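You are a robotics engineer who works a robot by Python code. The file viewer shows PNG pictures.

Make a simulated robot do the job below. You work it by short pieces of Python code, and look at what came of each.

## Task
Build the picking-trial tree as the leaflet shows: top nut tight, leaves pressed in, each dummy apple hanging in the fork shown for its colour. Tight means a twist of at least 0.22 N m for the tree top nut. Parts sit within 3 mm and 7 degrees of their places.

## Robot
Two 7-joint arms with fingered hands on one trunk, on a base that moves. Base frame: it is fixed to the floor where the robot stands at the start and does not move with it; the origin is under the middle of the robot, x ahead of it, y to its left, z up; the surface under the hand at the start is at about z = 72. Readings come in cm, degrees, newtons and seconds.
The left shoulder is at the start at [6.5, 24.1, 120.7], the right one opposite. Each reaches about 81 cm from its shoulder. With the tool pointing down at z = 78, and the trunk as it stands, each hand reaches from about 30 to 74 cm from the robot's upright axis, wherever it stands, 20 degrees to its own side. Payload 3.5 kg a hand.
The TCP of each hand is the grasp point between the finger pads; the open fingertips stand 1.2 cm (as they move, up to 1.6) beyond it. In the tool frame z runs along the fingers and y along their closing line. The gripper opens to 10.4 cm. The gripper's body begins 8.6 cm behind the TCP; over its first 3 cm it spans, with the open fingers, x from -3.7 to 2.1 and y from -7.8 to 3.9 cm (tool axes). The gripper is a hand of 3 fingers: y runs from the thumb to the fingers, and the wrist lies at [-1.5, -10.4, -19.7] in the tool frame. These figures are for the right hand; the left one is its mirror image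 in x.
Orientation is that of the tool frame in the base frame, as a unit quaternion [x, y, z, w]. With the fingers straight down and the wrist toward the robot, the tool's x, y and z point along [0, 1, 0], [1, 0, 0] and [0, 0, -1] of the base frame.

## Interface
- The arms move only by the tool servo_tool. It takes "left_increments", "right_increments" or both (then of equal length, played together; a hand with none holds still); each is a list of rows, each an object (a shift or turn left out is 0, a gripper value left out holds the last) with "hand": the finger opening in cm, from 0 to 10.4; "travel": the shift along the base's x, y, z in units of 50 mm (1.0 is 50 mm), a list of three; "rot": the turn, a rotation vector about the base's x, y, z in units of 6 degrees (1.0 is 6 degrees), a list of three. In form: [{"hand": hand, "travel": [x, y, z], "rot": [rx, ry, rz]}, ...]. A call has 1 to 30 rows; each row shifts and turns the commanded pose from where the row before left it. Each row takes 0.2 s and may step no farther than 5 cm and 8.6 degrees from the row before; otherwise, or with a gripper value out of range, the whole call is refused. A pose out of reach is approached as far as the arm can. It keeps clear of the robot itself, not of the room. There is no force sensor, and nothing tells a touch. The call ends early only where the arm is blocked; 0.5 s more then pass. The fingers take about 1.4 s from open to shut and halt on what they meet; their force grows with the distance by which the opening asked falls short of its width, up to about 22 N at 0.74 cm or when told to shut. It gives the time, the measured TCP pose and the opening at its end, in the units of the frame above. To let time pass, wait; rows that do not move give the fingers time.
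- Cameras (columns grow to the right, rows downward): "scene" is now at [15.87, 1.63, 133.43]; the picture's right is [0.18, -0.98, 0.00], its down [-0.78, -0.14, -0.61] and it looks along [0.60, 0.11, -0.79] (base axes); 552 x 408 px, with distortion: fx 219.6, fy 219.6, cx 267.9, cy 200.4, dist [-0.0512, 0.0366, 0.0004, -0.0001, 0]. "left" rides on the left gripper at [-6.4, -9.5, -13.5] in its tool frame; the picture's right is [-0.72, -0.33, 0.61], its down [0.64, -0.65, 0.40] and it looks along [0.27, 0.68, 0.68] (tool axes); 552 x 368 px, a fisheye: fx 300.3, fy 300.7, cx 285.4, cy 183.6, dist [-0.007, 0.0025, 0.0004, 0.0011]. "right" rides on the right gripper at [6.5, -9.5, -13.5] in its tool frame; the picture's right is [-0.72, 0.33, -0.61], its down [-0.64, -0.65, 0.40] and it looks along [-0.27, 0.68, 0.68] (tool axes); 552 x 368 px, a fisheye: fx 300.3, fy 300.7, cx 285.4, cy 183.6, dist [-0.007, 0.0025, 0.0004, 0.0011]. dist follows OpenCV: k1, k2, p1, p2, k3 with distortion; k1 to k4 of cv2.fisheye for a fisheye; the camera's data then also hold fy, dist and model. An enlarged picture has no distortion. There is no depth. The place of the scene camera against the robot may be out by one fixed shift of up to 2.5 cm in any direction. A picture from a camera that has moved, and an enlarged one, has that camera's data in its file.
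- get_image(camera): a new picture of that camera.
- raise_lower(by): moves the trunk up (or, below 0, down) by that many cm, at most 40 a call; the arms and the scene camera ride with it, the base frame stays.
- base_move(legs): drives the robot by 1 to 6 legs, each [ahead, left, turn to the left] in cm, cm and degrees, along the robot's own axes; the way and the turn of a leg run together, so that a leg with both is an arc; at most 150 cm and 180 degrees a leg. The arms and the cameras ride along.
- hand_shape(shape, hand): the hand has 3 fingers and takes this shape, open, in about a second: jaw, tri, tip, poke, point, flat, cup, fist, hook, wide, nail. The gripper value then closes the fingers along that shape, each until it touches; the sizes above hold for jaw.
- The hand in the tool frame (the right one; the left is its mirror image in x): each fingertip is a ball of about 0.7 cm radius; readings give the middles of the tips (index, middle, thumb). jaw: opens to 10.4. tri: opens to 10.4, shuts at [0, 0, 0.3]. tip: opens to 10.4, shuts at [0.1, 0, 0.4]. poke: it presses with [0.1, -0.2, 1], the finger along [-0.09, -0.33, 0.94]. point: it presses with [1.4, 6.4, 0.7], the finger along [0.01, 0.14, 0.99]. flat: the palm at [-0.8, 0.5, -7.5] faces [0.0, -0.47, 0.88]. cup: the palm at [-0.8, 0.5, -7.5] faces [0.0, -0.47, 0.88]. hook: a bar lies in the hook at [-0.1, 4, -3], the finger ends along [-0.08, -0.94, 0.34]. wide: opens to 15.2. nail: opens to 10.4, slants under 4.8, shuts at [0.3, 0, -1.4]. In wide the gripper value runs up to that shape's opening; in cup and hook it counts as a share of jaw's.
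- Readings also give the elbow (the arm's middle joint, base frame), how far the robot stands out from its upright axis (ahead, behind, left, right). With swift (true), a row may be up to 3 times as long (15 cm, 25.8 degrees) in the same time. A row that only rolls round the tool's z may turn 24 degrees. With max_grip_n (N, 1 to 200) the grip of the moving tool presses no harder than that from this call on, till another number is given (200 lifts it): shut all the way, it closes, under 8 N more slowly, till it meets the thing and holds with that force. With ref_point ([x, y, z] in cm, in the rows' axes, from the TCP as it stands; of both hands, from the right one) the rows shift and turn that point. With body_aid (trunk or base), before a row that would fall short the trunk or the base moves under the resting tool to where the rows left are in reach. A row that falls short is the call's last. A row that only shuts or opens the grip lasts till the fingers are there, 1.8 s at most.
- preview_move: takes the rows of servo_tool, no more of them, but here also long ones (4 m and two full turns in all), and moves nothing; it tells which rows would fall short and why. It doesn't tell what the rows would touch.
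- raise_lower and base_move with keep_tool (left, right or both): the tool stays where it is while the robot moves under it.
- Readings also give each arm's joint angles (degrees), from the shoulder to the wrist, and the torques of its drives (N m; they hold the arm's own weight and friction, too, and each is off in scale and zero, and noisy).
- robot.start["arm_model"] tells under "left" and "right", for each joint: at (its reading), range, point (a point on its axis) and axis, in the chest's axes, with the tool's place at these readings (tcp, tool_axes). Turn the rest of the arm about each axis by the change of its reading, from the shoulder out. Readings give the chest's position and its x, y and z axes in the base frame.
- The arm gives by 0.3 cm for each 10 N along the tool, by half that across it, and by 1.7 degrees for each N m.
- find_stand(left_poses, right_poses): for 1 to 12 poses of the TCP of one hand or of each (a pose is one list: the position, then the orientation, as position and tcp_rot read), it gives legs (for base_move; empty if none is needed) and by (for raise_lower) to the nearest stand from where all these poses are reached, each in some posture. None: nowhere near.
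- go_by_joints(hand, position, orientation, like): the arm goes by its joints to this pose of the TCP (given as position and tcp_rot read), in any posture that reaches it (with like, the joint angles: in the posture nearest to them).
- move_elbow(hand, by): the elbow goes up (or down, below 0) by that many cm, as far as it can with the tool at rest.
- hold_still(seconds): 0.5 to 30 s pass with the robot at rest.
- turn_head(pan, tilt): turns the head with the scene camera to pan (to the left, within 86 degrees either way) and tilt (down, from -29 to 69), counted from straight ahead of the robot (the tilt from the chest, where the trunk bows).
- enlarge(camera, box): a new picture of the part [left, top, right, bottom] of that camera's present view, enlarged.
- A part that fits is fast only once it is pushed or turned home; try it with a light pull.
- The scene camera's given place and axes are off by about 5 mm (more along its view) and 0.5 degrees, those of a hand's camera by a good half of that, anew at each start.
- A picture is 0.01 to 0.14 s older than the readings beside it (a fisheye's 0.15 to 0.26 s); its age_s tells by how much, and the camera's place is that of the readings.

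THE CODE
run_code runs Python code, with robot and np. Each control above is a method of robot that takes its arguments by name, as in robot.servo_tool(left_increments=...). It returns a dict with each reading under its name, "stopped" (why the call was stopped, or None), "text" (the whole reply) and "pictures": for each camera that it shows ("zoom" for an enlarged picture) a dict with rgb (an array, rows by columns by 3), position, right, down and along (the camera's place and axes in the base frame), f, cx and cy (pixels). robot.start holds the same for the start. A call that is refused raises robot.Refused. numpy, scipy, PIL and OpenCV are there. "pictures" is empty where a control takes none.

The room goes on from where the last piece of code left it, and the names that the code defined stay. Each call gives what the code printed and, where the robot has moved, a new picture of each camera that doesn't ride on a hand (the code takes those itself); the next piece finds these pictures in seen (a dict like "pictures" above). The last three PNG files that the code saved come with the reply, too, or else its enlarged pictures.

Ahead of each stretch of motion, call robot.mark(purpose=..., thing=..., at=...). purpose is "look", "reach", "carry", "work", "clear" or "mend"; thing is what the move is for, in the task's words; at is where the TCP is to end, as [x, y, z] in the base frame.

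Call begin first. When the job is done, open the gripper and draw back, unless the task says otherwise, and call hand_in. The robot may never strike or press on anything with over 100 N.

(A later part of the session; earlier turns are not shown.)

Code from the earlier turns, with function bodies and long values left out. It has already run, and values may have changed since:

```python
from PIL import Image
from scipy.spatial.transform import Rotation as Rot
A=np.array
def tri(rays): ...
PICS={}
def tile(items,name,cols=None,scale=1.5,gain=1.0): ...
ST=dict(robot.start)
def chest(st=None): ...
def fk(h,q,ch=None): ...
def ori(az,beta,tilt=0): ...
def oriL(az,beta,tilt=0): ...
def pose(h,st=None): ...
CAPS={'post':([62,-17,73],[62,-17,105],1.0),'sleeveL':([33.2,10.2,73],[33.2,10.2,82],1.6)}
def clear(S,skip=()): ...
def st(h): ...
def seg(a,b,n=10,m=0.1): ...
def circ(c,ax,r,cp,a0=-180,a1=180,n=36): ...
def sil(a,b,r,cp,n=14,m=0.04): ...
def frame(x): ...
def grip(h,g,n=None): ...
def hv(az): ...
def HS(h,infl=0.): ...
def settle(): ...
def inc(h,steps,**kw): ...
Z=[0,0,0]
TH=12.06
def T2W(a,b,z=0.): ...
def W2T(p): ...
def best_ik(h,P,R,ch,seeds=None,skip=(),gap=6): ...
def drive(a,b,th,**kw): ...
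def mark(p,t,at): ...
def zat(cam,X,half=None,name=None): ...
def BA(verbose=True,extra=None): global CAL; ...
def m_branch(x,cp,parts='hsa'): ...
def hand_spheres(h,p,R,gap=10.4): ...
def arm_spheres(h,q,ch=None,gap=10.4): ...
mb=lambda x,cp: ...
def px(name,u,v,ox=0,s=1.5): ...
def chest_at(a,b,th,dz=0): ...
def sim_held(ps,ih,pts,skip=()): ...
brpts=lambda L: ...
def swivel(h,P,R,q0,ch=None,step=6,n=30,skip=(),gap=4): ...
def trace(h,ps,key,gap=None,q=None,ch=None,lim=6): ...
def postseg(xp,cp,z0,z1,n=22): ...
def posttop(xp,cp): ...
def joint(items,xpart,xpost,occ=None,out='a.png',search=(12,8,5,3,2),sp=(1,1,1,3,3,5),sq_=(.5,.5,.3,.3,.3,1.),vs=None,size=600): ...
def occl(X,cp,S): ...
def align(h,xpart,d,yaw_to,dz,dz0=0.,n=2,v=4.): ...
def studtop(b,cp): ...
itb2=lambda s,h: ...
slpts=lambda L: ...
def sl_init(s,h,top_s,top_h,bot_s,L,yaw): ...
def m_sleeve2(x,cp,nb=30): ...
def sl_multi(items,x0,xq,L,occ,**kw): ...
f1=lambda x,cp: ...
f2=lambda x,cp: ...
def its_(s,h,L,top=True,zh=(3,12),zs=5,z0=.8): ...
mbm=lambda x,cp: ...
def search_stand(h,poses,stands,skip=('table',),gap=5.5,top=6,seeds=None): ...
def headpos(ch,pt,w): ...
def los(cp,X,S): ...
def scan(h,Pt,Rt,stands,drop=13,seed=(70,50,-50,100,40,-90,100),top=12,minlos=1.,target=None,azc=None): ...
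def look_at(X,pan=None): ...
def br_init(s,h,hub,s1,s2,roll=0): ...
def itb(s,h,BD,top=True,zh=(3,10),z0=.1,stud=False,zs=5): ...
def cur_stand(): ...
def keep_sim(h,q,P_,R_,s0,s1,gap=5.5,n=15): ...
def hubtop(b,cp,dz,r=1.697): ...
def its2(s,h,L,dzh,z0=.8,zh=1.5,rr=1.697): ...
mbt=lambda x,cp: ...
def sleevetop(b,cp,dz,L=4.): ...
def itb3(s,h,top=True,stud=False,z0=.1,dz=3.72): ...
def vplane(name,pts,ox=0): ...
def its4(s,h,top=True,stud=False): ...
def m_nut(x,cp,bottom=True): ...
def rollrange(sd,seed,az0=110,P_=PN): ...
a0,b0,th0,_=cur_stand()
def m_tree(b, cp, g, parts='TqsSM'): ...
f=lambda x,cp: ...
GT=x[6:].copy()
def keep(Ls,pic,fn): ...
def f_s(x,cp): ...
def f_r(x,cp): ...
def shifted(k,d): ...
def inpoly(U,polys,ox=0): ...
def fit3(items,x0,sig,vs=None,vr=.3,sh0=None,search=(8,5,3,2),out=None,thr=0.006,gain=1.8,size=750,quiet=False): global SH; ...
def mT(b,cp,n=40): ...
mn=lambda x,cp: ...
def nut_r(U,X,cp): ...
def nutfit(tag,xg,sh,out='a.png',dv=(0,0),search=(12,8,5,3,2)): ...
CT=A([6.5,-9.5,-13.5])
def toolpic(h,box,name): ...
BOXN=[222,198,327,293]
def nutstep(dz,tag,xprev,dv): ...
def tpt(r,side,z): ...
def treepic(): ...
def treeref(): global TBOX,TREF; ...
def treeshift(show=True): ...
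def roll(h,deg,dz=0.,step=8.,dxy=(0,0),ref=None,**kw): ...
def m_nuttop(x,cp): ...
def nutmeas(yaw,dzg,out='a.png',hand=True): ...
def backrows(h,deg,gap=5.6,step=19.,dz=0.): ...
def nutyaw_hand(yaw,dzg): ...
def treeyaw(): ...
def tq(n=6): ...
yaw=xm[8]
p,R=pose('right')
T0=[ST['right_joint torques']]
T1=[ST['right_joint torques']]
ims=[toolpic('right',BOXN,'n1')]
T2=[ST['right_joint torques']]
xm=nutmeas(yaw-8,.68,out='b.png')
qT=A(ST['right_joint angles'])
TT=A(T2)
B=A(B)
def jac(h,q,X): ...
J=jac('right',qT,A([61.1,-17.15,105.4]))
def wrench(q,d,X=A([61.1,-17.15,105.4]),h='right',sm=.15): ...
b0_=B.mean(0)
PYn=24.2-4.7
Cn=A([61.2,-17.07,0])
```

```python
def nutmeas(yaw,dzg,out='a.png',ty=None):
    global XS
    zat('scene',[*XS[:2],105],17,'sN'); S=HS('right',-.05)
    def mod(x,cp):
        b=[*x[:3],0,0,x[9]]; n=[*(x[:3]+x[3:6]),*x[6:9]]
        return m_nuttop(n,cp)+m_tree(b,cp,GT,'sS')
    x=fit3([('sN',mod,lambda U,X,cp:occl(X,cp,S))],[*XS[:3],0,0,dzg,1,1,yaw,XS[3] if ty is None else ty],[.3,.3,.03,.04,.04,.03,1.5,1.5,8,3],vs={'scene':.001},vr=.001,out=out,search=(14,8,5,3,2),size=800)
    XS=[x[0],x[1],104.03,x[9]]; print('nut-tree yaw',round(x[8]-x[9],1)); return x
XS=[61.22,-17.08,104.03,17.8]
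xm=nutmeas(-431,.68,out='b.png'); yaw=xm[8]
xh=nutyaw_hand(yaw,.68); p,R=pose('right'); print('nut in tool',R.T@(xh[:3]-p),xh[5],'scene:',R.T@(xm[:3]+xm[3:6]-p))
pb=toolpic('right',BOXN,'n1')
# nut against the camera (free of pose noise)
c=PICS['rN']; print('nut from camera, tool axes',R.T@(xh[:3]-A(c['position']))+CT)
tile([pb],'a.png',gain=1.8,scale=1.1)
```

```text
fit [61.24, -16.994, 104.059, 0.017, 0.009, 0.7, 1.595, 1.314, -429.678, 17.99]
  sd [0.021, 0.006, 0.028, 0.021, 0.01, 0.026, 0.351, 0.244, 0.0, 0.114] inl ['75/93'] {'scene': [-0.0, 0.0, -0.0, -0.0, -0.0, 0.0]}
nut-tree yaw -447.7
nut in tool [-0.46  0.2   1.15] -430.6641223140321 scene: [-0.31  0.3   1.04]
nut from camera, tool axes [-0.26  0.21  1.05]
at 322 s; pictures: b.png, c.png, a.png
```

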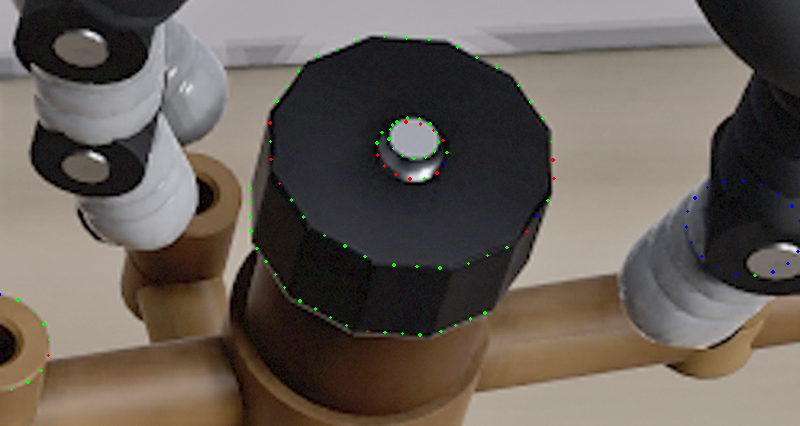

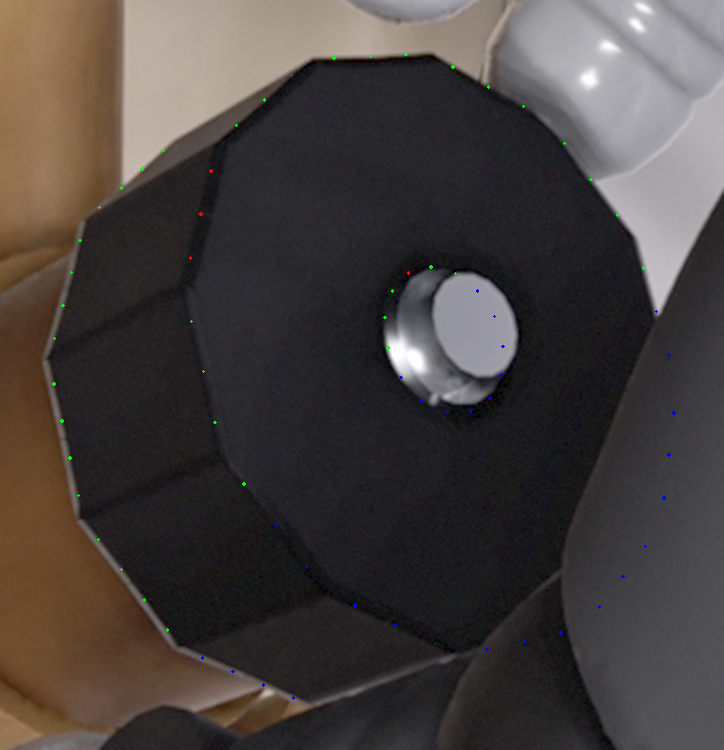

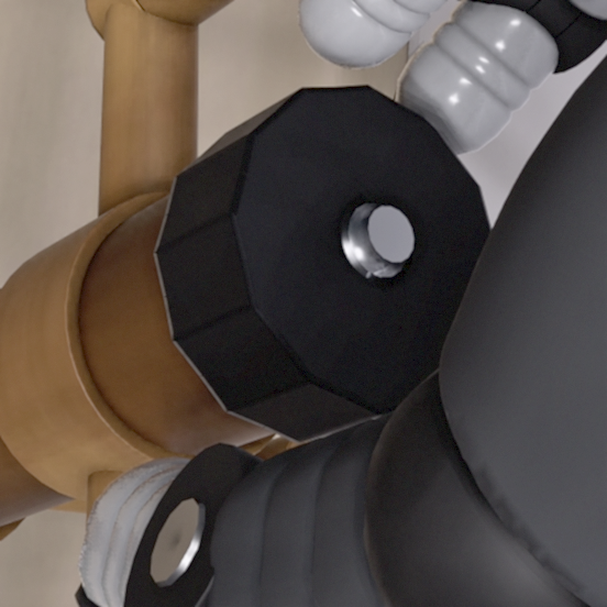

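```python
p,R=pose('right'); NT=A([-.25,-.07,0])
inc('right',[(R@A([-.03,.24,0]),Z,1)]); settle()
xh=nutyaw_hand(yaw,.68); p,R=pose('right'); d=R.T@(xh[:3]-A(PICS['rN']['position']))+CT; print('nut in tool',d)
if np.hypot(d[0]+.24,d[1]+.07)<.16:
    grip('right',0,200); print(ST['right_joint torques']); wrench(ST['right_joint angles'],A(ST['right_joint torques'])-b0_,sm=.05)
    ims=[toolpic('right',BOXN,'n1')]
    roll('right',-28,-.22,step=7); TT=[ST['right_joint torques']]; qT=ST['right_joint angles']; print(ST['right_fingertips'])
    ims.append(toolpic('right',BOXN,'n1'))
    grip('right',5.2,200); B=[ST['right_joint torques']]; settle(); B.append(ST['right_joint torques']); B=A(B); print(B)
    wrench(qT,A(TT[0])-B.mean(0),sm=.05)
    treeyaw(); xm=nutmeas(yaw-5,.68,out='b.png')
    tile(ims,'a.png',gain=1.8,scale=1.3)
```

```text
right at [ 60.95 -17.08 105.51] gap 5.17 tq [12.32, 1.15, 6.1, 1.07, 0.15, 0.62, 0.13]
nut in tool [-0.34  0.02  0.97]
gap 2.71 [[0.64, 1.89, 0.4], [-1.21, 2.19, 0.35], [-0.1, -2.24, 0.23]] p [ 60.93 -17.04 105.52]
[13.6, 2.75, 6.16, 0.45, 0.08, 0.57, 0.0]
[ 0.6  -2.54  3.2   0.01 -0.    0.01] [0.72 0.92 1.5  0.05 0.05 0.07]
az 144.0 p [ 60.8  -16.65 105.66] gap 2.59 q [  70.   48. -102.  108.   42.  -37.   40.] tq [11.41, 5.09, 6.16, -0.68, -0.8, -0.54, 0.16] t 326.2
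[[0.63, 1.52, 0.3], [-1.1, 2.32, 0.34], [-0.33, -2.11, 0.19]]
gap 5.32 [[0.62, 3.38, 0.4], [-1.09, 3.39, 0.44], [-0.06, -3.42, 0.31]] p [ 60.98 -16.86 105.37]
[[11.47  1.64  5.84  2.24 -0.24  0.51  0.1 ]
 [11.82  1.58  5.51  2.3  -0.23  0.62  0.07]]
[ 4.53 -3.46 -1.93  0.   -0.   -0.37] [0.98 1.05 1.69 0.05 0.05 0.06]

fit [61.509, -17.014, 104.036, 0.003, 0.003, 0.683, 0.305, 0.662, -418.183, 20.082]
  sd [0.022, 0.006, 0.029, 0.021, 0.011, 0.025, 0.468, 0.379, 0.766, 0.159] inl ['55/81'] {'scene': [-0.0, 0.0, -0.0, -0.0, -0.0, -0.0]}
nut-tree yaw -438.3
at 328 s; pictures: scene, c.png, b.png, a.png
```

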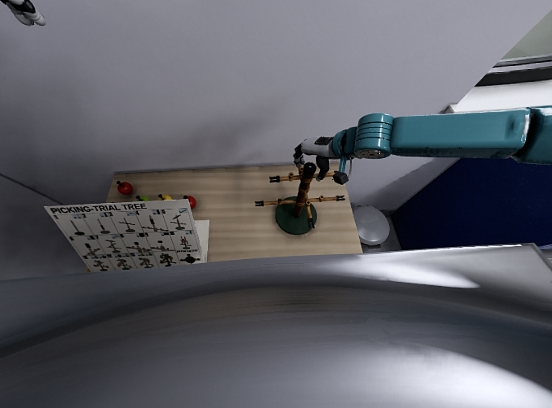

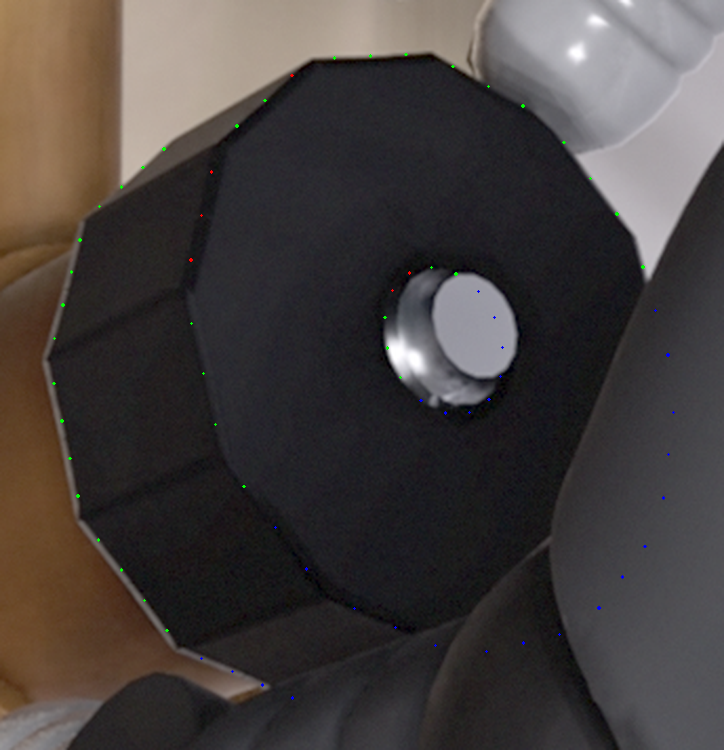

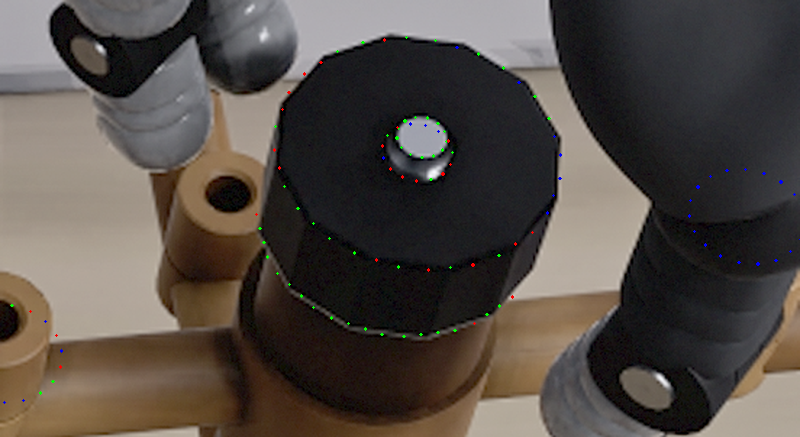

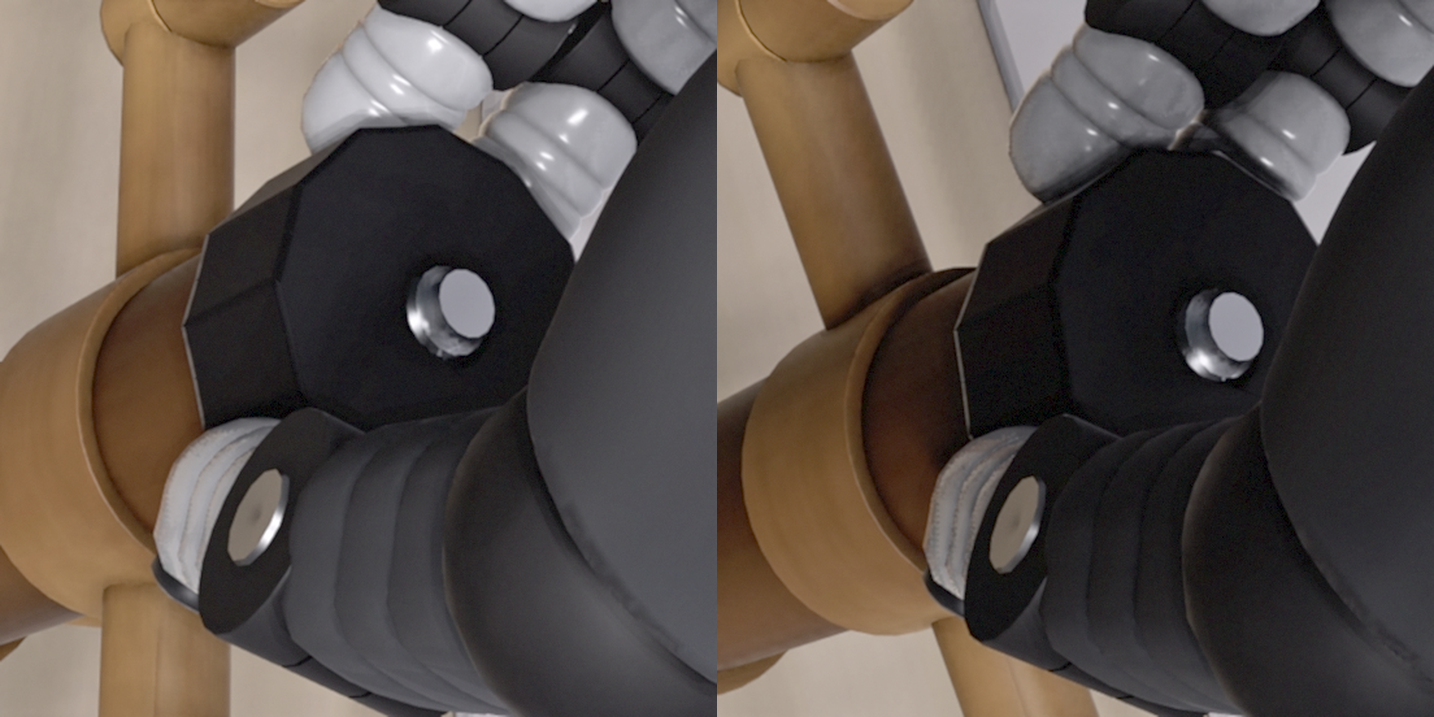

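```python
XS=[61.5,-17.01,104.03,10]
xm=nutmeas(-448,.68,out='b.png',ty=10.)
zat('scene',[61.5,-17.0,92],52,'s42')
tile([PICS['s41'],PICS['s42']],'a.png',gain=1.6)
```

```text
fit [61.51, -17.012, 104.033, 0.026, -0.015, 0.684, -0.875, 1.184, -435.513, 13.934]
  sd [0.022, 0.006, 0.028, 0.02, 0.01, 0.025, 0.403, 0.331, 0.666, 0.135] inl ['65/87'] {'scene': [-0.0, -0.0, -0.0, -0.0, -0.0, -0.0]}
nut-tree yaw -449.4
at 328 s; pictures: b.png, a.png
```

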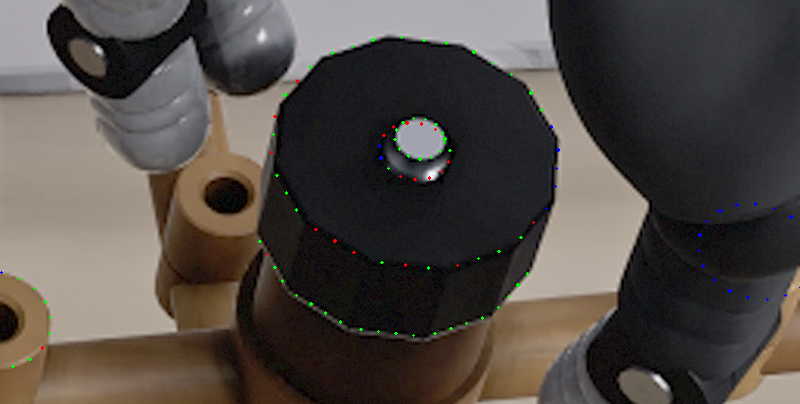

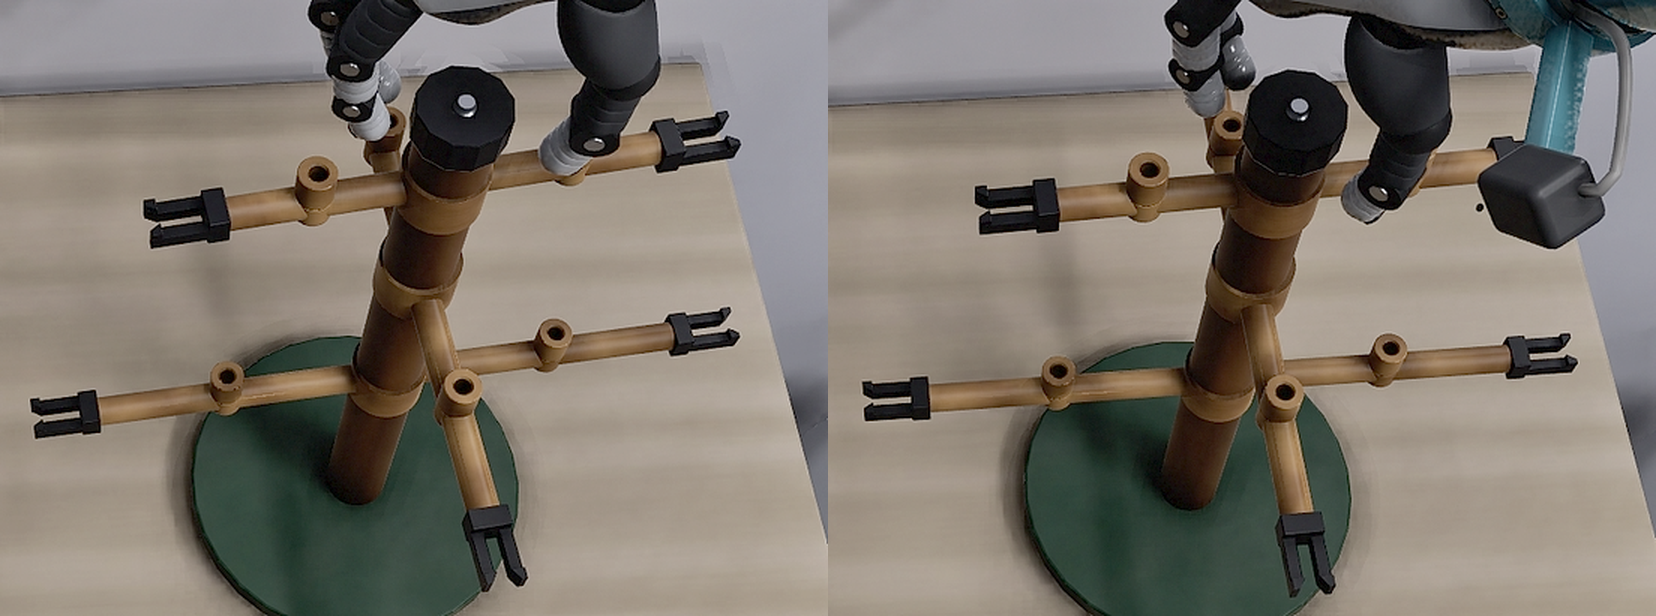

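```python
tile([PICS['l_leaf'],PICS['s_leaf'],PICS['r_rack'],PICS['r_lf']],'a.png',cols=2,gain=1.6)
for k in ['l_leaf','s_leaf','r_rack','r_lf']: print(k,W2T(PICS[k]['position']),PICS[k]['f'])
```

```text
l_leaf [ 32.02  23.96 114.19] 656.8
s_leaf [ 15.86  -1.72 133.43] 1283.9
r_rack [25.66 -2.78 92.47] 894.6
r_lf [25.66 -2.78 92.47] 958.5
at 328 s; pictures: a.png
```

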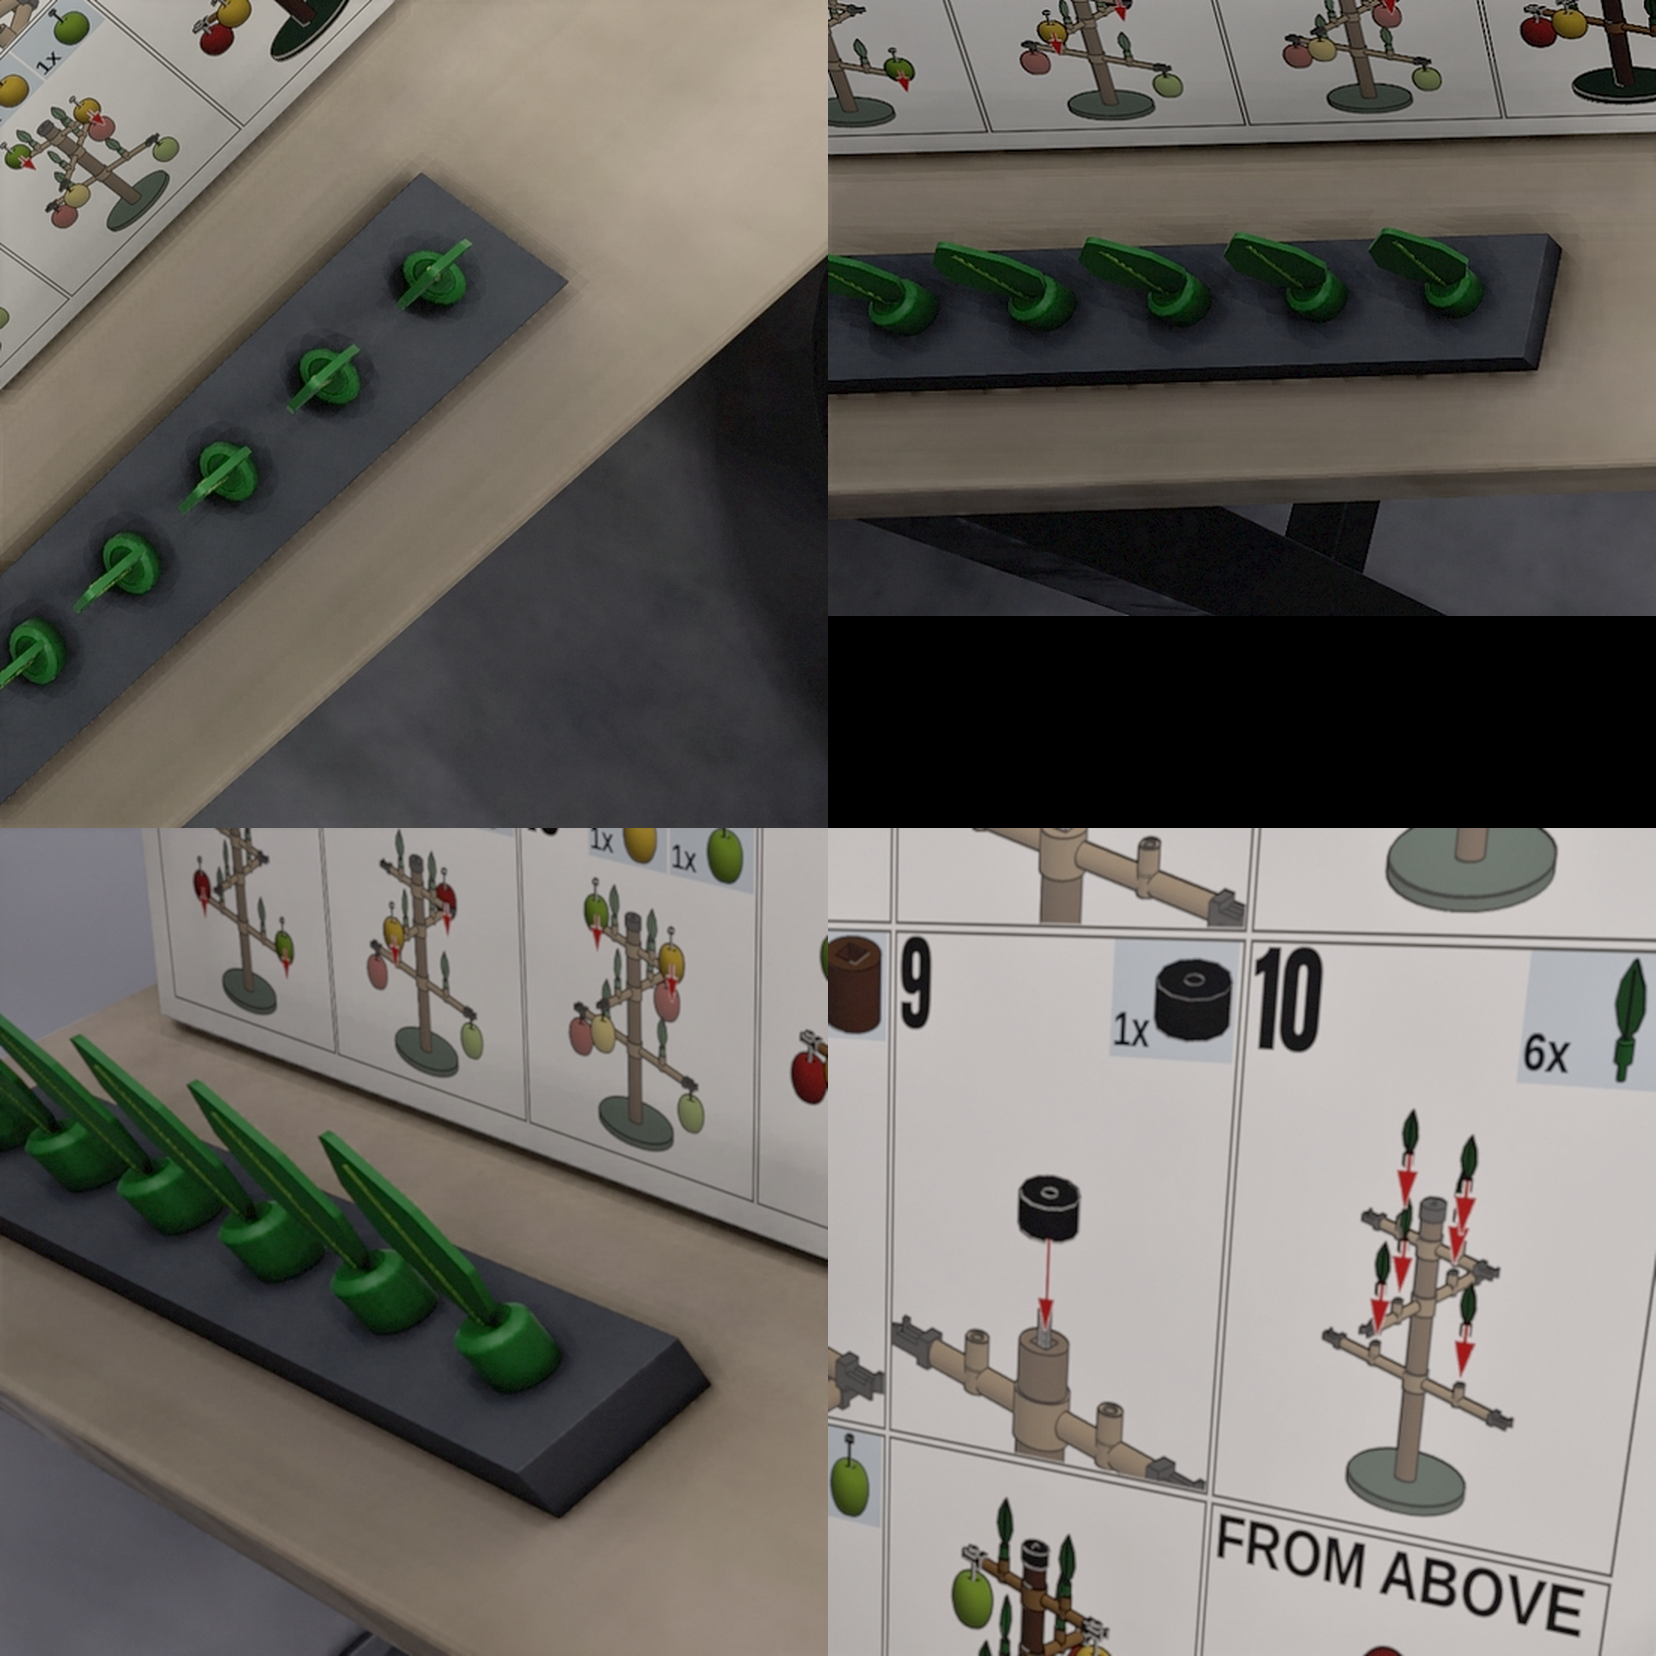

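```python
def T3(*obs):
    X,e=tri([px(k,u,v) for k,u,v in obs]); print(X.round(2),W2T(X).round(2),np.round(e,2)); return X
t1=T3(('l_leaf',434,273),('s_leaf',1381-828,232),('r_rack',325,1135-828))
t2=T3(('s_leaf',1237-828,237),('r_rack',195,1084-828))
t3=T3(('s_leaf',1088-828,241),('r_rack',76,1038-828))
c1=T3(('l_leaf',434,277),('s_leaf',1450-828,289),('r_rack',496,1326-828))
k1=T3(('l_leaf',422,174),('s_leaf',1547-828,234),('r_rack',677,1337-828))
k2=T3(('l_leaf',567,281),('s_leaf',1524-828,357),('r_rack',518,1473-828))
for u,v in((329,375),(228,469),(130,561),(36,650)):
    o,d=px('l_leaf',u,v); X=o+d*(c1[2]-o[2])/d[2]; print(X.round(2),W2T(X).round(2))
def crop(k,box,s=5,gain=1.8):
    a=(255*(np.asarray(PICS[k]['rgb'])/255.)**(1/gain)).astype(np.uint8); return Image.fromarray(a).crop(box).resize(((box[2]-box[0])*s,(box[3]-box[1])*s),Image.LANCZOS)
tile([crop('r_rack',(190,190,390,390),4),crop('s_leaf',(340,130,470,230),6),crop('r_lf',(480,70,552,190),6),crop('l_leaf',(240,130,350,230),7)],'a.png',cols=2)
```

```text
[26.92 29.65 79.46] [32.52 23.37 79.46] [0.11 0.13 0.07]
[26.09 33.69 79.32] [32.56 27.5  79.32] [0.01 0.01]
[25.25 37.64 79.34] [32.56 31.53 79.34] [0.02 0.02]
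[26.95 29.55 74.61] [32.53 23.27 74.61] [0.08 0.1  0.04]
[29.14 27.84 73.47] [34.32 21.13 73.47] [0.06 0.05 0.05]
[25.69 27.07 73.42] [30.78 21.11 73.42] [0.07 0.03 0.05]
[26.2  33.44 74.61] [32.61 27.22 74.61]
[25.39 37.31 74.61] [32.62 31.19 74.61]
[24.55 41.22 74.61] [32.62 35.18 74.61]
[23.71 45.11 74.61] [32.61 39.16 74.61]
at 328 s; pictures: a.png
```

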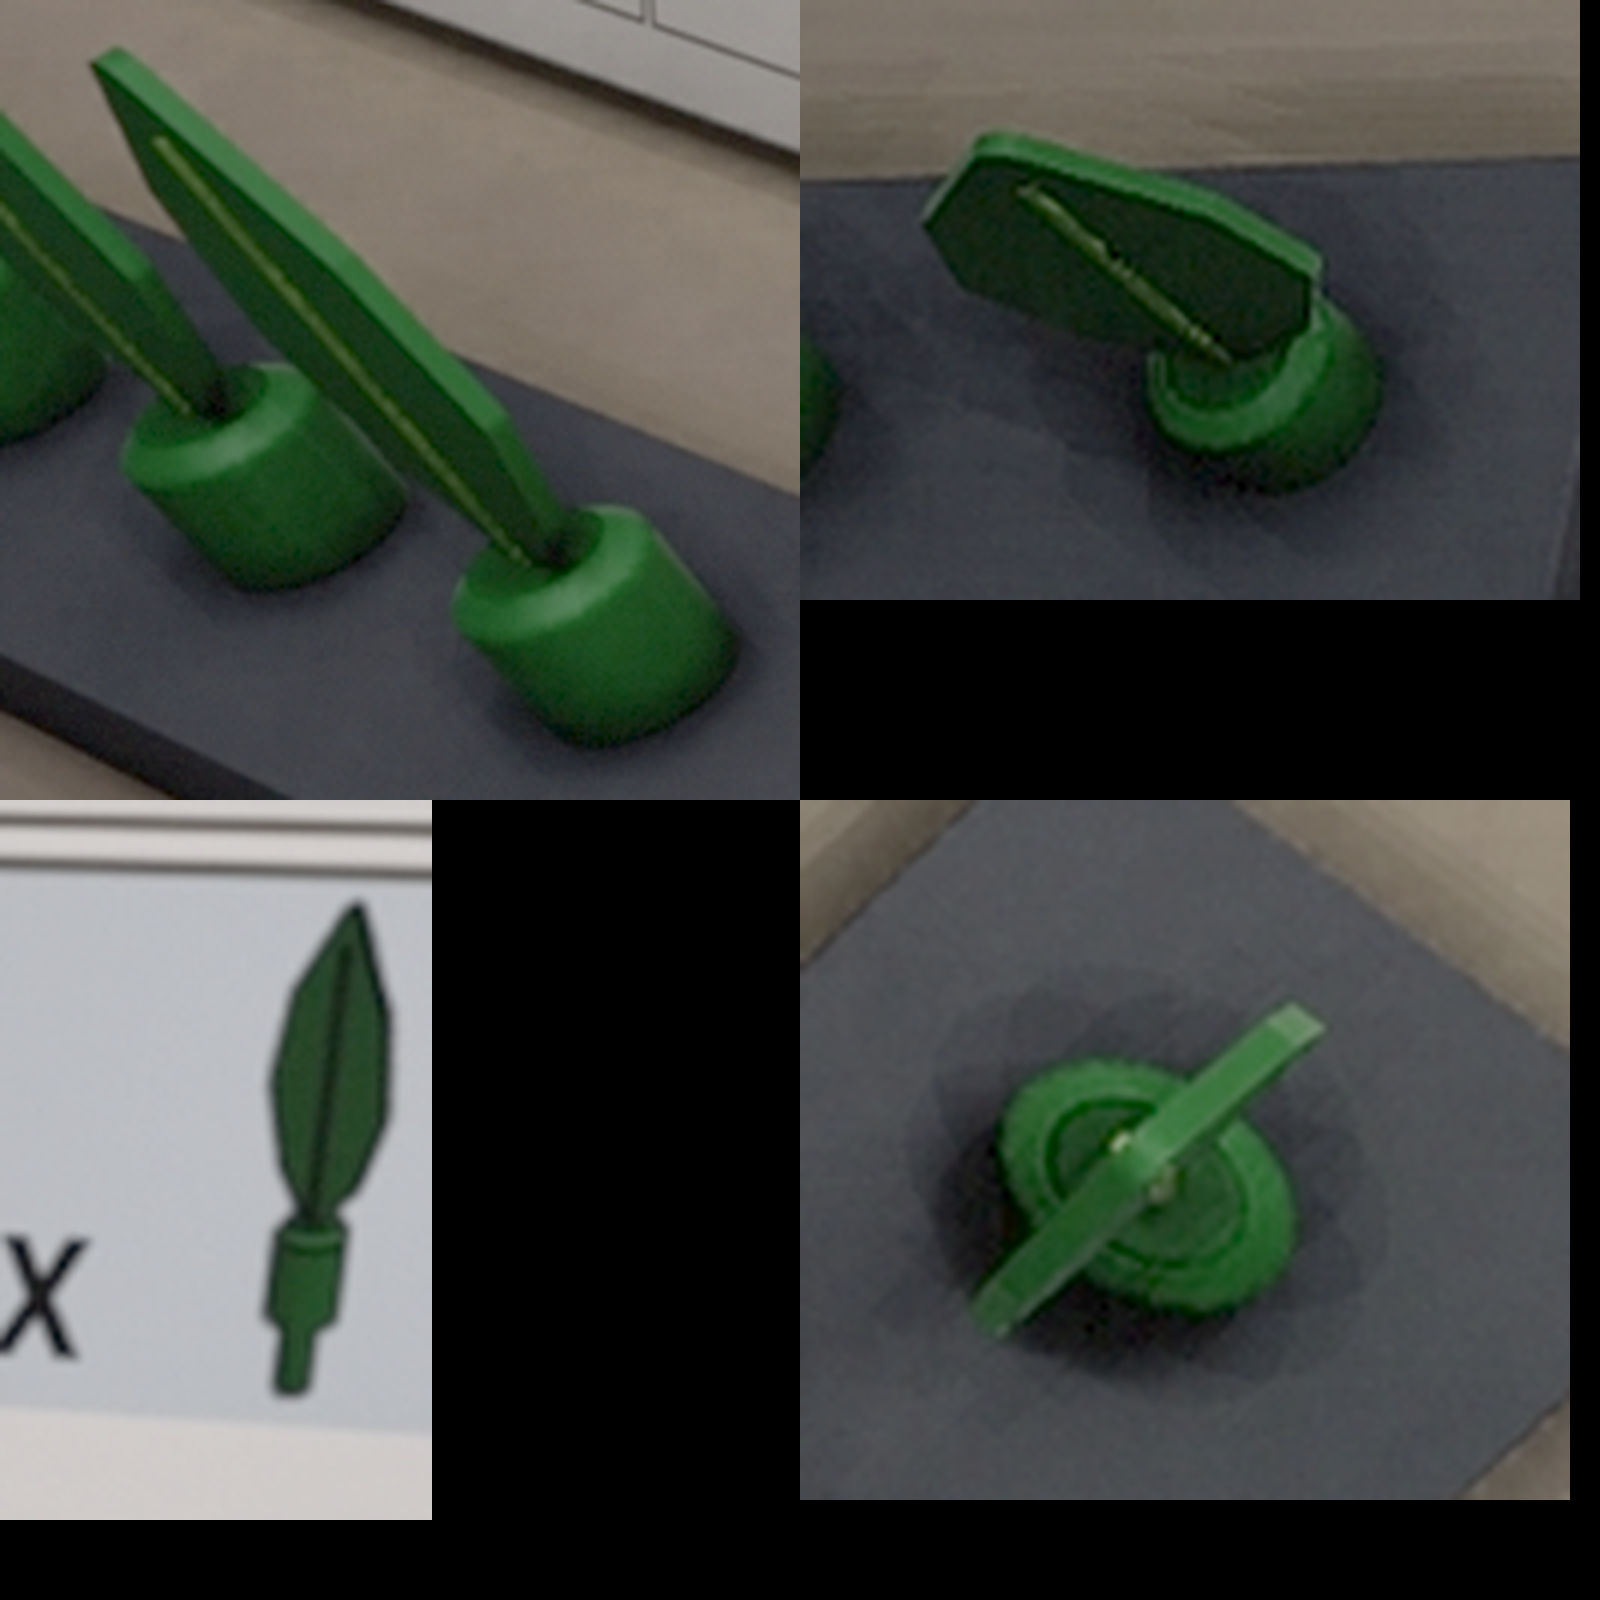

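```python
def m_leaf(x,cp,g,parts='cb'):
    # origin: collar underside; local x along the blade's width. g: r,h,t, w1,z1,w2,z2,w3,z3,ztip, peg r, peg len
    c,R=frame(x); X,Y,z=R.T; L=[]; s=np.sign((cp-c)@Y); up=(cp-c)@z>0
    if 'c' in parts:
        L+=sil(c+z*.15,c+z*(g[1]-.25),g[0],cp,5); L.append(circ(c+z*.04,z,g[0]-.02,cp,-75,75,12))
    if 'b' in parts:
        O=[(.25,g[1]+.1),(g[3],g[4]),(g[5],g[6]),(g[7],g[8]),(.04,g[9])]
        for sx in(1,-1):
            for (w0,z0),(w1,z1) in zip(O,O[1:]):
                n=X*sx*(z1-z0)-z*(w1-w0); m=c+X*sx*(w0+w1)/2+z*(z0+z1)/2; sy=-s if (cp-m)@n>0 else s
                L.append(seg(c+X*sx*w0+z*z0+Y*sy*g[2]/2,c+X*sx*w1+z*z1+Y*sy*g[2]/2,5,.15))
    if 'p' in parts:
        L+=sil(c-z*(g[11]-.15),c-z*.45,g[10],cp,4); L.append(circ(c-z*g[11],z,g[10]-.06,cp,-60,60,6))
    return L
GL=[.72,1.25,.28,.85,2.1,1.2,3.4,.85,4.8,6.0,.3,1.1]
f=lambda x,cp:m_leaf(x[:6],cp,x[6:])
x=fit3([('r_rack',f),('s_leaf',f),('l_leaf',f)],[26.95,29.55,73.45,0,0,TH+90,*GL],[.3,.3,.1,1,1,3,.1,0,.1,.2,.3,.2,.3,.2,.3,.2,0,0],vs={'scene':.2,'right':.15,'left':.15},out='a.png',search=(5,3,3,2,2),size=600,thr=.004)
GL=x[6:].copy(); LEAF1=x[:6].copy()
LV=[T2W(32.56,23.25+4.0*k,73.45) for k in range(6)]
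XS=[61.51,-17.01,104.03,13.9]
def sock(k,yaw=None):
    r,side,z,dy={'lonL':(7.5,90,87.25,1.6),'lonR':(7.5,-90,87.25,1.6),'midN':(6.25,180,96.5,0),'midF':(6.25,0,96.5,0),'topL':(5,90,103.28,0),'topR':(5,-90,103.28,0)}[k]
    return A([XS[0],XS[1],z])+r*hv(XS[3]+dy+side)
def lp(h,B,az,beta,hg=3.2):
    R=(ori if h=='right' else oriL)(az,beta); s=1 if h=='right' else -1
    return A(B,float)+[0,0,hg]-R@A([-.25*s,0,.37]),R
def Q(P,R): return [*map(float,P),*map(float,Rot.from_matrix(R).as_quat())]
Y0=XS[3]
Rset=[lp('right',LV[0],TH+90,45),lp('right',sock('lonR')+[0,0,1.5],Y0+90,45),lp('right',LV[1],TH+90,78),lp('right',sock('midF')+[0,0,1.5],Y0+180,78),lp('right',LV[2],TH+90,60),lp('right',sock('topR')+[0,0,1.5],Y0+90,60)]
Lset=[lp('left',LV[5],TH-90,45),lp('left',sock('lonL')+[0,0,1.5],Y0-90,45),lp('left',LV[4],TH-90,90),lp('left',sock('midN')+[0,0,1.5],Y0+180,90),lp('left',LV[3],TH-90,55),lp('left',sock('topL')+[0,0,1.5],Y0-90,55)]
for nm,kw in (('R',dict(right_poses=[Q(*p) for p in Rset])),('L',dict(left_poses=[Q(*p) for p in Lset])),('both',dict(right_poses=[Q(*p) for p in Rset],left_poses=[Q(*p) for p in Lset]))):
    r=robot.find_stand(**kw); print(nm,r['text'][:300])
```

```text
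code15:14: RuntimeWarning: invalid value encountered in sqrt
  ax=unit(b-a); u=cp-a; u=u-ax*(u@ax); d=np.linalg.norm(u); u/=d; v=np.cross(ax,u); cs=r/d; sn=np.sqrt(1-cs*cs)
fit [26.958, 29.549, 73.448, -0.268, -0.024, 102.485, 0.647, 1.25, 0.146, 0.764, 2.064, 1.261, 3.276, 0.984, 4.603, 6.144, 0.3, 1.1]
  sd [0.082, 0.105, 0.089, 0.279, 0.131, 0.318, 0.007, 0.01, 0.077, 0.141, 0.022, 0.064, 0.046, 0.099, 0.062] inl ['57/62', '55/61', '56/62'] {'left': [-0.08, 0.0, -0.01, 0.15, -0.06, -0.11], 'right': [0.04, -0.0, 0.03, 0.01, 0.1, 0.2], 'scene': [0.01, -0.05, -0.03, -0.05, -0.11, -0.09]}
R legs: [[-7.5, 0.0, 0.0], [0.0, 0.0, 60.0]]
by: -30.0
L legs: []
by: -50.0
both legs: None
by: None
at 328 s; pictures: scene, a.png
```

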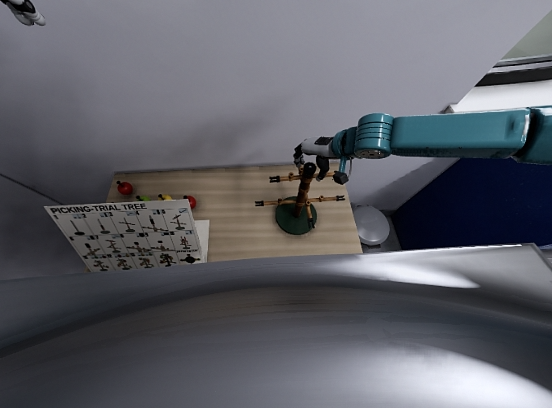

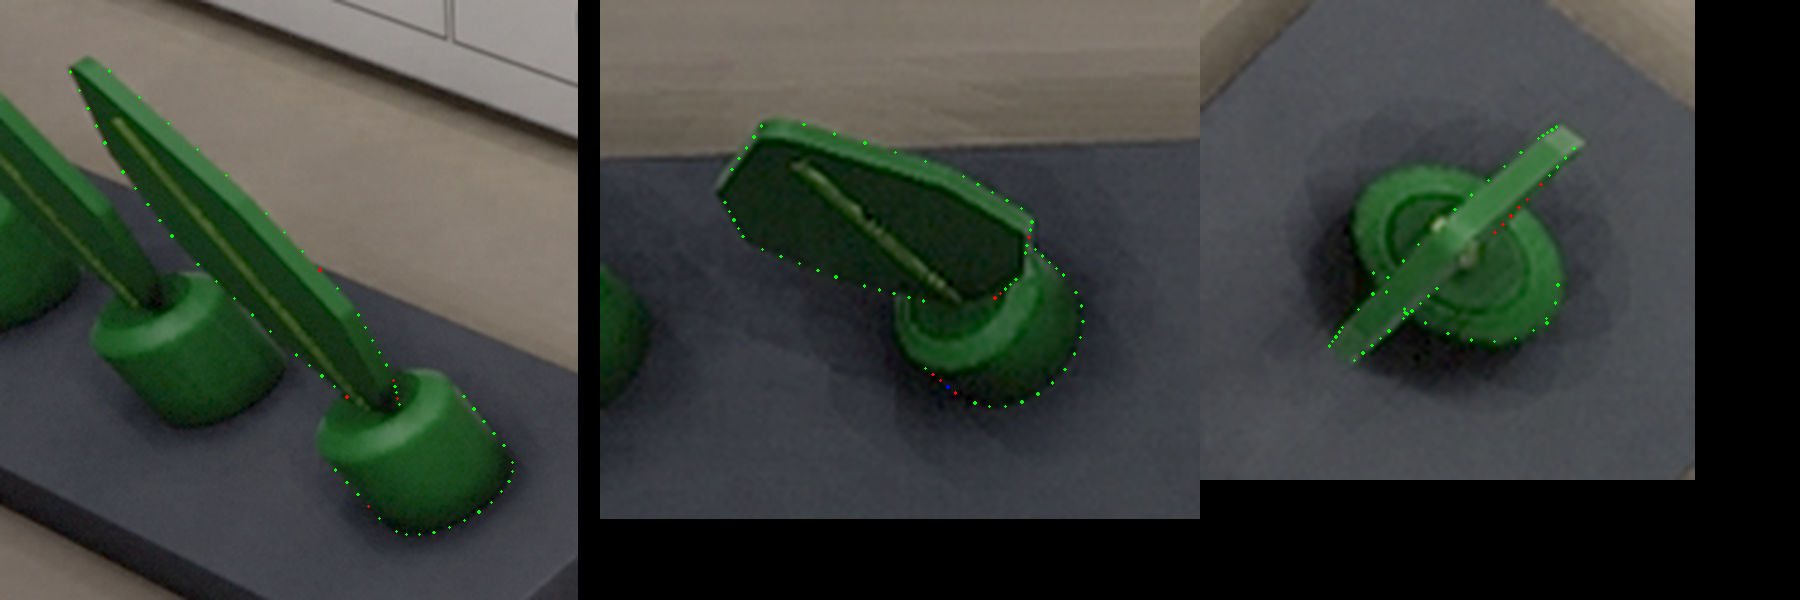

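```python
GL[2]=.17
def settree():
    c=A([XS[0],XS[1],0]); u=hv(XS[3]+90); v=hv(XS[3]); ul=hv(XS[3]+91.6)
    CAPS['post']=(c+[0,0,73],c+[0,0,105],1.8); CAPS.pop('slM',None)
    CAPS['brL']=(c+15*ul+[0,0,85.6],c-15*ul+[0,0,85.6],1.2); CAPS['brM']=(c+12.4*v+[0,0,94.8],c-12.4*v+[0,0,94.8],1.2); CAPS['brT']=(c+10*u+[0,0,101.6],c-10*u+[0,0,101.6],1.2)
settree()
def torso(S,ch):
    c,C=ch; L=(S[:,:3]-c)@C; d=np.abs(L-[1.5,0,-20])-[8.5,9,25]; return float((np.linalg.norm(np.maximum(d,0),axis=1)+np.minimum(d.max(1),0)-5-S[:,3]).min())
def evalpose(h,P_,R_,ch,skip=(),gap=3,seeds=([50,25,-50,80,60,-65,30],)):
    s=1 if h=='right' else -1; best=None
    for q0 in seeds:
        for t in swivel(h,P_,R_,A(q0,float)*A([1,1,s,1,s,1,s]),ch,step=14,n=5):
            S=arm_spheres(h,t[0],ch,gap); c=clear(S[28:],skip); c['torso']=round(torso(np.vstack([S[:-20],S[-20::2]]),ch),1); sc=min(min(c.values()),t[1]/3)
            if best is None or sc>best[0]: best=(round(sc,1),t[0].round(0).tolist(),W2T(t[2]).round(0).tolist(),round(t[1]),{k:v for k,v in c.items() if v<6})
    return best
import time,itertools
def srch(h,poses,stands,top=6,tmax=50,**kw):
    t0=time.time(); out=[]
    for sd in stands:
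        ch=chest_at(*sd); s=1 if h=='right' else -1; sh_=ch[0]+ch[1]@A([2,-24*s,0])
        if max(np.linalg.norm(P_+R_@A([-1.5*s,-10.4,-19.7])-sh_) for P_,R_ in poses)>60: continue
        info=[]
        for P_,R_ in poses:
            b=evalpose(h,P_,R_,ch,**kw)
            if b is None or b[0]<0: info=None; break
            info.append(b)
        if info: out.append((min(i[0] for i in info),sd,info))
        if time.time()-t0>tmax: print('time out at',sd); break
    out.sort(key=lambda t:-t[0]); print(len(out),'stands',round(time.time()-t0))
    for o in out[:top]:
        print(o[0],o[1]); 
    if out:
        for i in out[0][2]: print('   ',i)
    return out
oR=srch('right',Rset[:2],list(itertools.product((-6,0,6,12),(-16,-8,0,8),(10,25,40,55),(-10,-2))))
```

```text
60 stands 10
1.9 (-6, -16, 25, -10)
1.9 (-6, -16, 25, -2)
1.9 (-6, -16, 40, -10)
1.9 (-6, -16, 40, -2)
1.9 (-6, -16, 55, -10)
1.9 (-6, -16, 55, -2)
    (np.float64(5.2), [60.0, -7.0, -86.0, 81.0, -6.0, -73.0, 134.0], [30.0, -19.0, 91.0], 16, {})
    (1.9, [41.0, 108.0, -54.0, 107.0, 158.0, -17.0, -9.0], [24.0, -62.0, 117.0], 6, {'brT': 1.9})
at 328 s; pictures: none, as the robot has not moved
```

```python
oL=srch('left',Lset[:2],list(itertools.product((0,6,12),(-16,-8,0,8),(-40,-25,-10,5),(-10,-2))))
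```

```text
54 stands 5
1.8 (0, -16, 5, -10)
1.8 (0, -8, -40, -10)
1.8 (0, -8, -25, -10)
1.8 (0, -8, -25, -2)
1.8 (0, -8, -10, -10)
1.8 (0, -8, 5, -10)
    (np.float64(2.8), [84.0, 47.0, 133.0, 44.0, -70.0, -107.0, -86.0], [23.0, 34.0, 103.0], 8, {})
    (1.8, [47.0, -8.0, -29.0, 101.0, 20.0, -79.0, 54.0], [27.0, 4.0, 88.0], 15, {'brT': 1.8})
at 328 s; pictures: none, as the robot has not moved
```

```python
up=A([0,0,1.5]); sk=('brT','brM','brL','post','table')
RS=[lp('right',sock('lonR')+up,Y0+90,40),lp('right',LV[2],TH+90,60),lp('right',sock('midF')+up,Y0+180,75),lp('right',LV[0],TH+90,40),lp('right',LV[1],TH+90,75),lp('right',sock('topR')+up,Y0+90,60)]
oR=srch('right',RS,list(itertools.product((-4,2,8,13),(-16,-8,0,8),(20,35,50,65),(-10,-4,2))),skip=sk,top=10)
```

```text
28 stands 30
5.7 (-4, -16, 50, -10)
5.5 (-4, -8, 35, -4)
4.3 (-4, -8, 35, 2)
4.0 (-4, -16, 65, -4)
3.6 (-4, -8, 35, -10)
3.5 (2, -16, 50, -10)
3.5 (2, -8, 35, -4)
2.5 (2, -8, 50, 2)
2.3 (2, -8, 35, -10)
2.3 (2, -8, 35, 2)
    (np.float64(6.5), [-25.0, 128.0, -90.0, 105.0, 95.0, 96.0, 87.0], [47.0, -33.0, 123.0], 19, {})
    (7.3, [59.0, 0.0, -68.0, 81.0, -2.0, -93.0, 123.0], [33.0, -5.0, 91.0], 22, {})
    (np.float64(6.4), [43.0, 107.0, -35.0, 65.0, 144.0, -96.0, -67.0], [42.0, -45.0, 118.0], 19, {})
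    (6.1, [30.0, 12.0, -56.0, 109.0, -30.0, -80.0, 125.0], [31.0, -19.0, 83.0], 35, {})
    (np.float64(7.1), [89.0, 2.0, -102.0, 82.0, 42.0, -94.0, 141.0], [38.0, -1.0, 103.0], 21, {})
    (np.float64(5.7), [129.0, 130.0, -65.0, 114.0, 95.0, -93.0, 40.0], [29.0, -53.0, 104.0], 17, {})
at 328 s; pictures: none, as the robot has not moved
```

```python
LS=[lp('left',sock('lonL')+up,Y0-90,40),lp('left',LV[5],TH-90,40),lp('left',sock('midN')+up,Y0+180,90),lp('left',LV[4],TH-90,90),lp('left',sock('topL')+up,Y0-90,50),lp('left',LV[3],TH-90,50)]
oL=srch('left',LS,list(itertools.product((-4,2,8,13),(-16,-8,0,8),(-40,-25,-10,5),(-10,-4,2))),skip=sk,top=10,seeds=([50,25,-50,80,60,-65,30],[20,60,-20,70,60,-80,0]))
```

```text
time out at (13, 8, -25, 2)
49 stands 50
6.7 (2, 0, -25, 2)
6.6 (-4, -8, -25, -4)
6.6 (-4, -8, -10, -10)
6.6 (-4, 0, -25, 2)
6.6 (2, -8, -10, -4)
6.6 (2, -8, -10, 2)
6.6 (8, -8, -10, 2)
6.5 (-4, -8, -10, -4)
6.4 (8, -8, -10, -4)
6.3 (13, -8, -10, 2)
    (8.4, [27.0, 7.0, -29.0, 99.0, 3.0, -56.0, 78.0], [30.0, 16.0, 95.0], 30, {})
    (6.7, [-43.0, 29.0, 46.0, 60.0, 129.0, -74.0, -56.0], [8.0, 42.0, 105.0], 23, {})
    (np.float64(10.4), [86.0, 8.0, -75.0, 68.0, 79.0, -61.0, -6.0], [45.0, 8.0, 118.0], 31, {})
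    (np.float64(6.8), [-46.0, -3.0, 52.0, 120.0, 54.0, -48.0, -27.0], [-3.0, 29.0, 103.0], 20, {})
    (10.9, [77.0, 23.0, -66.0, 101.0, 31.0, -79.0, 110.0], [46.0, 16.0, 114.0], 36, {})
    (6.8, [-22.0, -1.0, 75.0, 94.0, 80.0, -88.0, -40.0], [6.0, 27.0, 96.0], 22, {})
at 328 s; pictures: none, as the robot has not moved
```

```python
LS=[lp('left',sock('midF')+up,Y0+180,85),lp('left',sock('topR')+up,Y0-90,80),lp('left',LV[1],TH-90,80),lp('left',LV[5],TH-90,42),lp('left',sock('lonL')+up,Y0-90,42),lp('left',LV[4],TH-90,85),lp('left',sock('midN')+up,Y0+180,90),lp('left',sock('topL')+up,Y0-90,80)]
oL=srch('left',LS,list(itertools.product((3,8,13),(-16,-11,-6),(-35,-25,-15,-5),(-8,-2,4))),skip=sk,top=12,tmax=100,seeds=([50,25,-50,80,60,-65,30],[20,60,-20,70,60,-80,0]))
```

```text
3 stands 18
0.8 (3, -6, -25, 4)
0.2 (8, -6, -25, 4)
0.2 (8, -6, -15, 4)
    (np.float64(8.3), [83.0, 2.0, -53.0, 28.0, 81.0, -72.0, -45.0], [44.0, -0.0, 120.0], 25, {})
    (np.float64(7.5), [97.0, -1.0, -87.0, 65.0, 53.0, -86.0, 96.0], [44.0, -2.0, 126.0], 22, {})
    (np.float64(5.2), [-50.0, -1.0, 42.0, 119.0, 58.0, -42.0, -22.0], [-3.0, 25.0, 106.0], 16, {})
    (np.float64(6.1), [-29.0, 42.0, 41.0, 20.0, 129.0, -89.0, -72.0], [18.0, 37.0, 106.0], 18, {})
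    (8.5, [23.0, 21.0, -33.0, 106.0, 7.0, -54.0, 86.0], [32.0, 17.0, 98.0], 38, {})
    (8.1, [-40.0, 2.0, 63.0, 103.0, 69.0, -56.0, -44.0], [1.0, 25.0, 103.0], 25, {})
    (11.8, [74.0, 18.0, -65.0, 84.0, 70.0, -68.0, -4.0], [46.0, 8.0, 115.0], 41, {})
    (np.float64(0.8), [54.0, -10.0, -25.0, 94.0, -13.0, -113.0, 50.0], [37.0, -3.0, 108.0], 2, {})
at 328 s; pictures: none, as the robot has not moved
```

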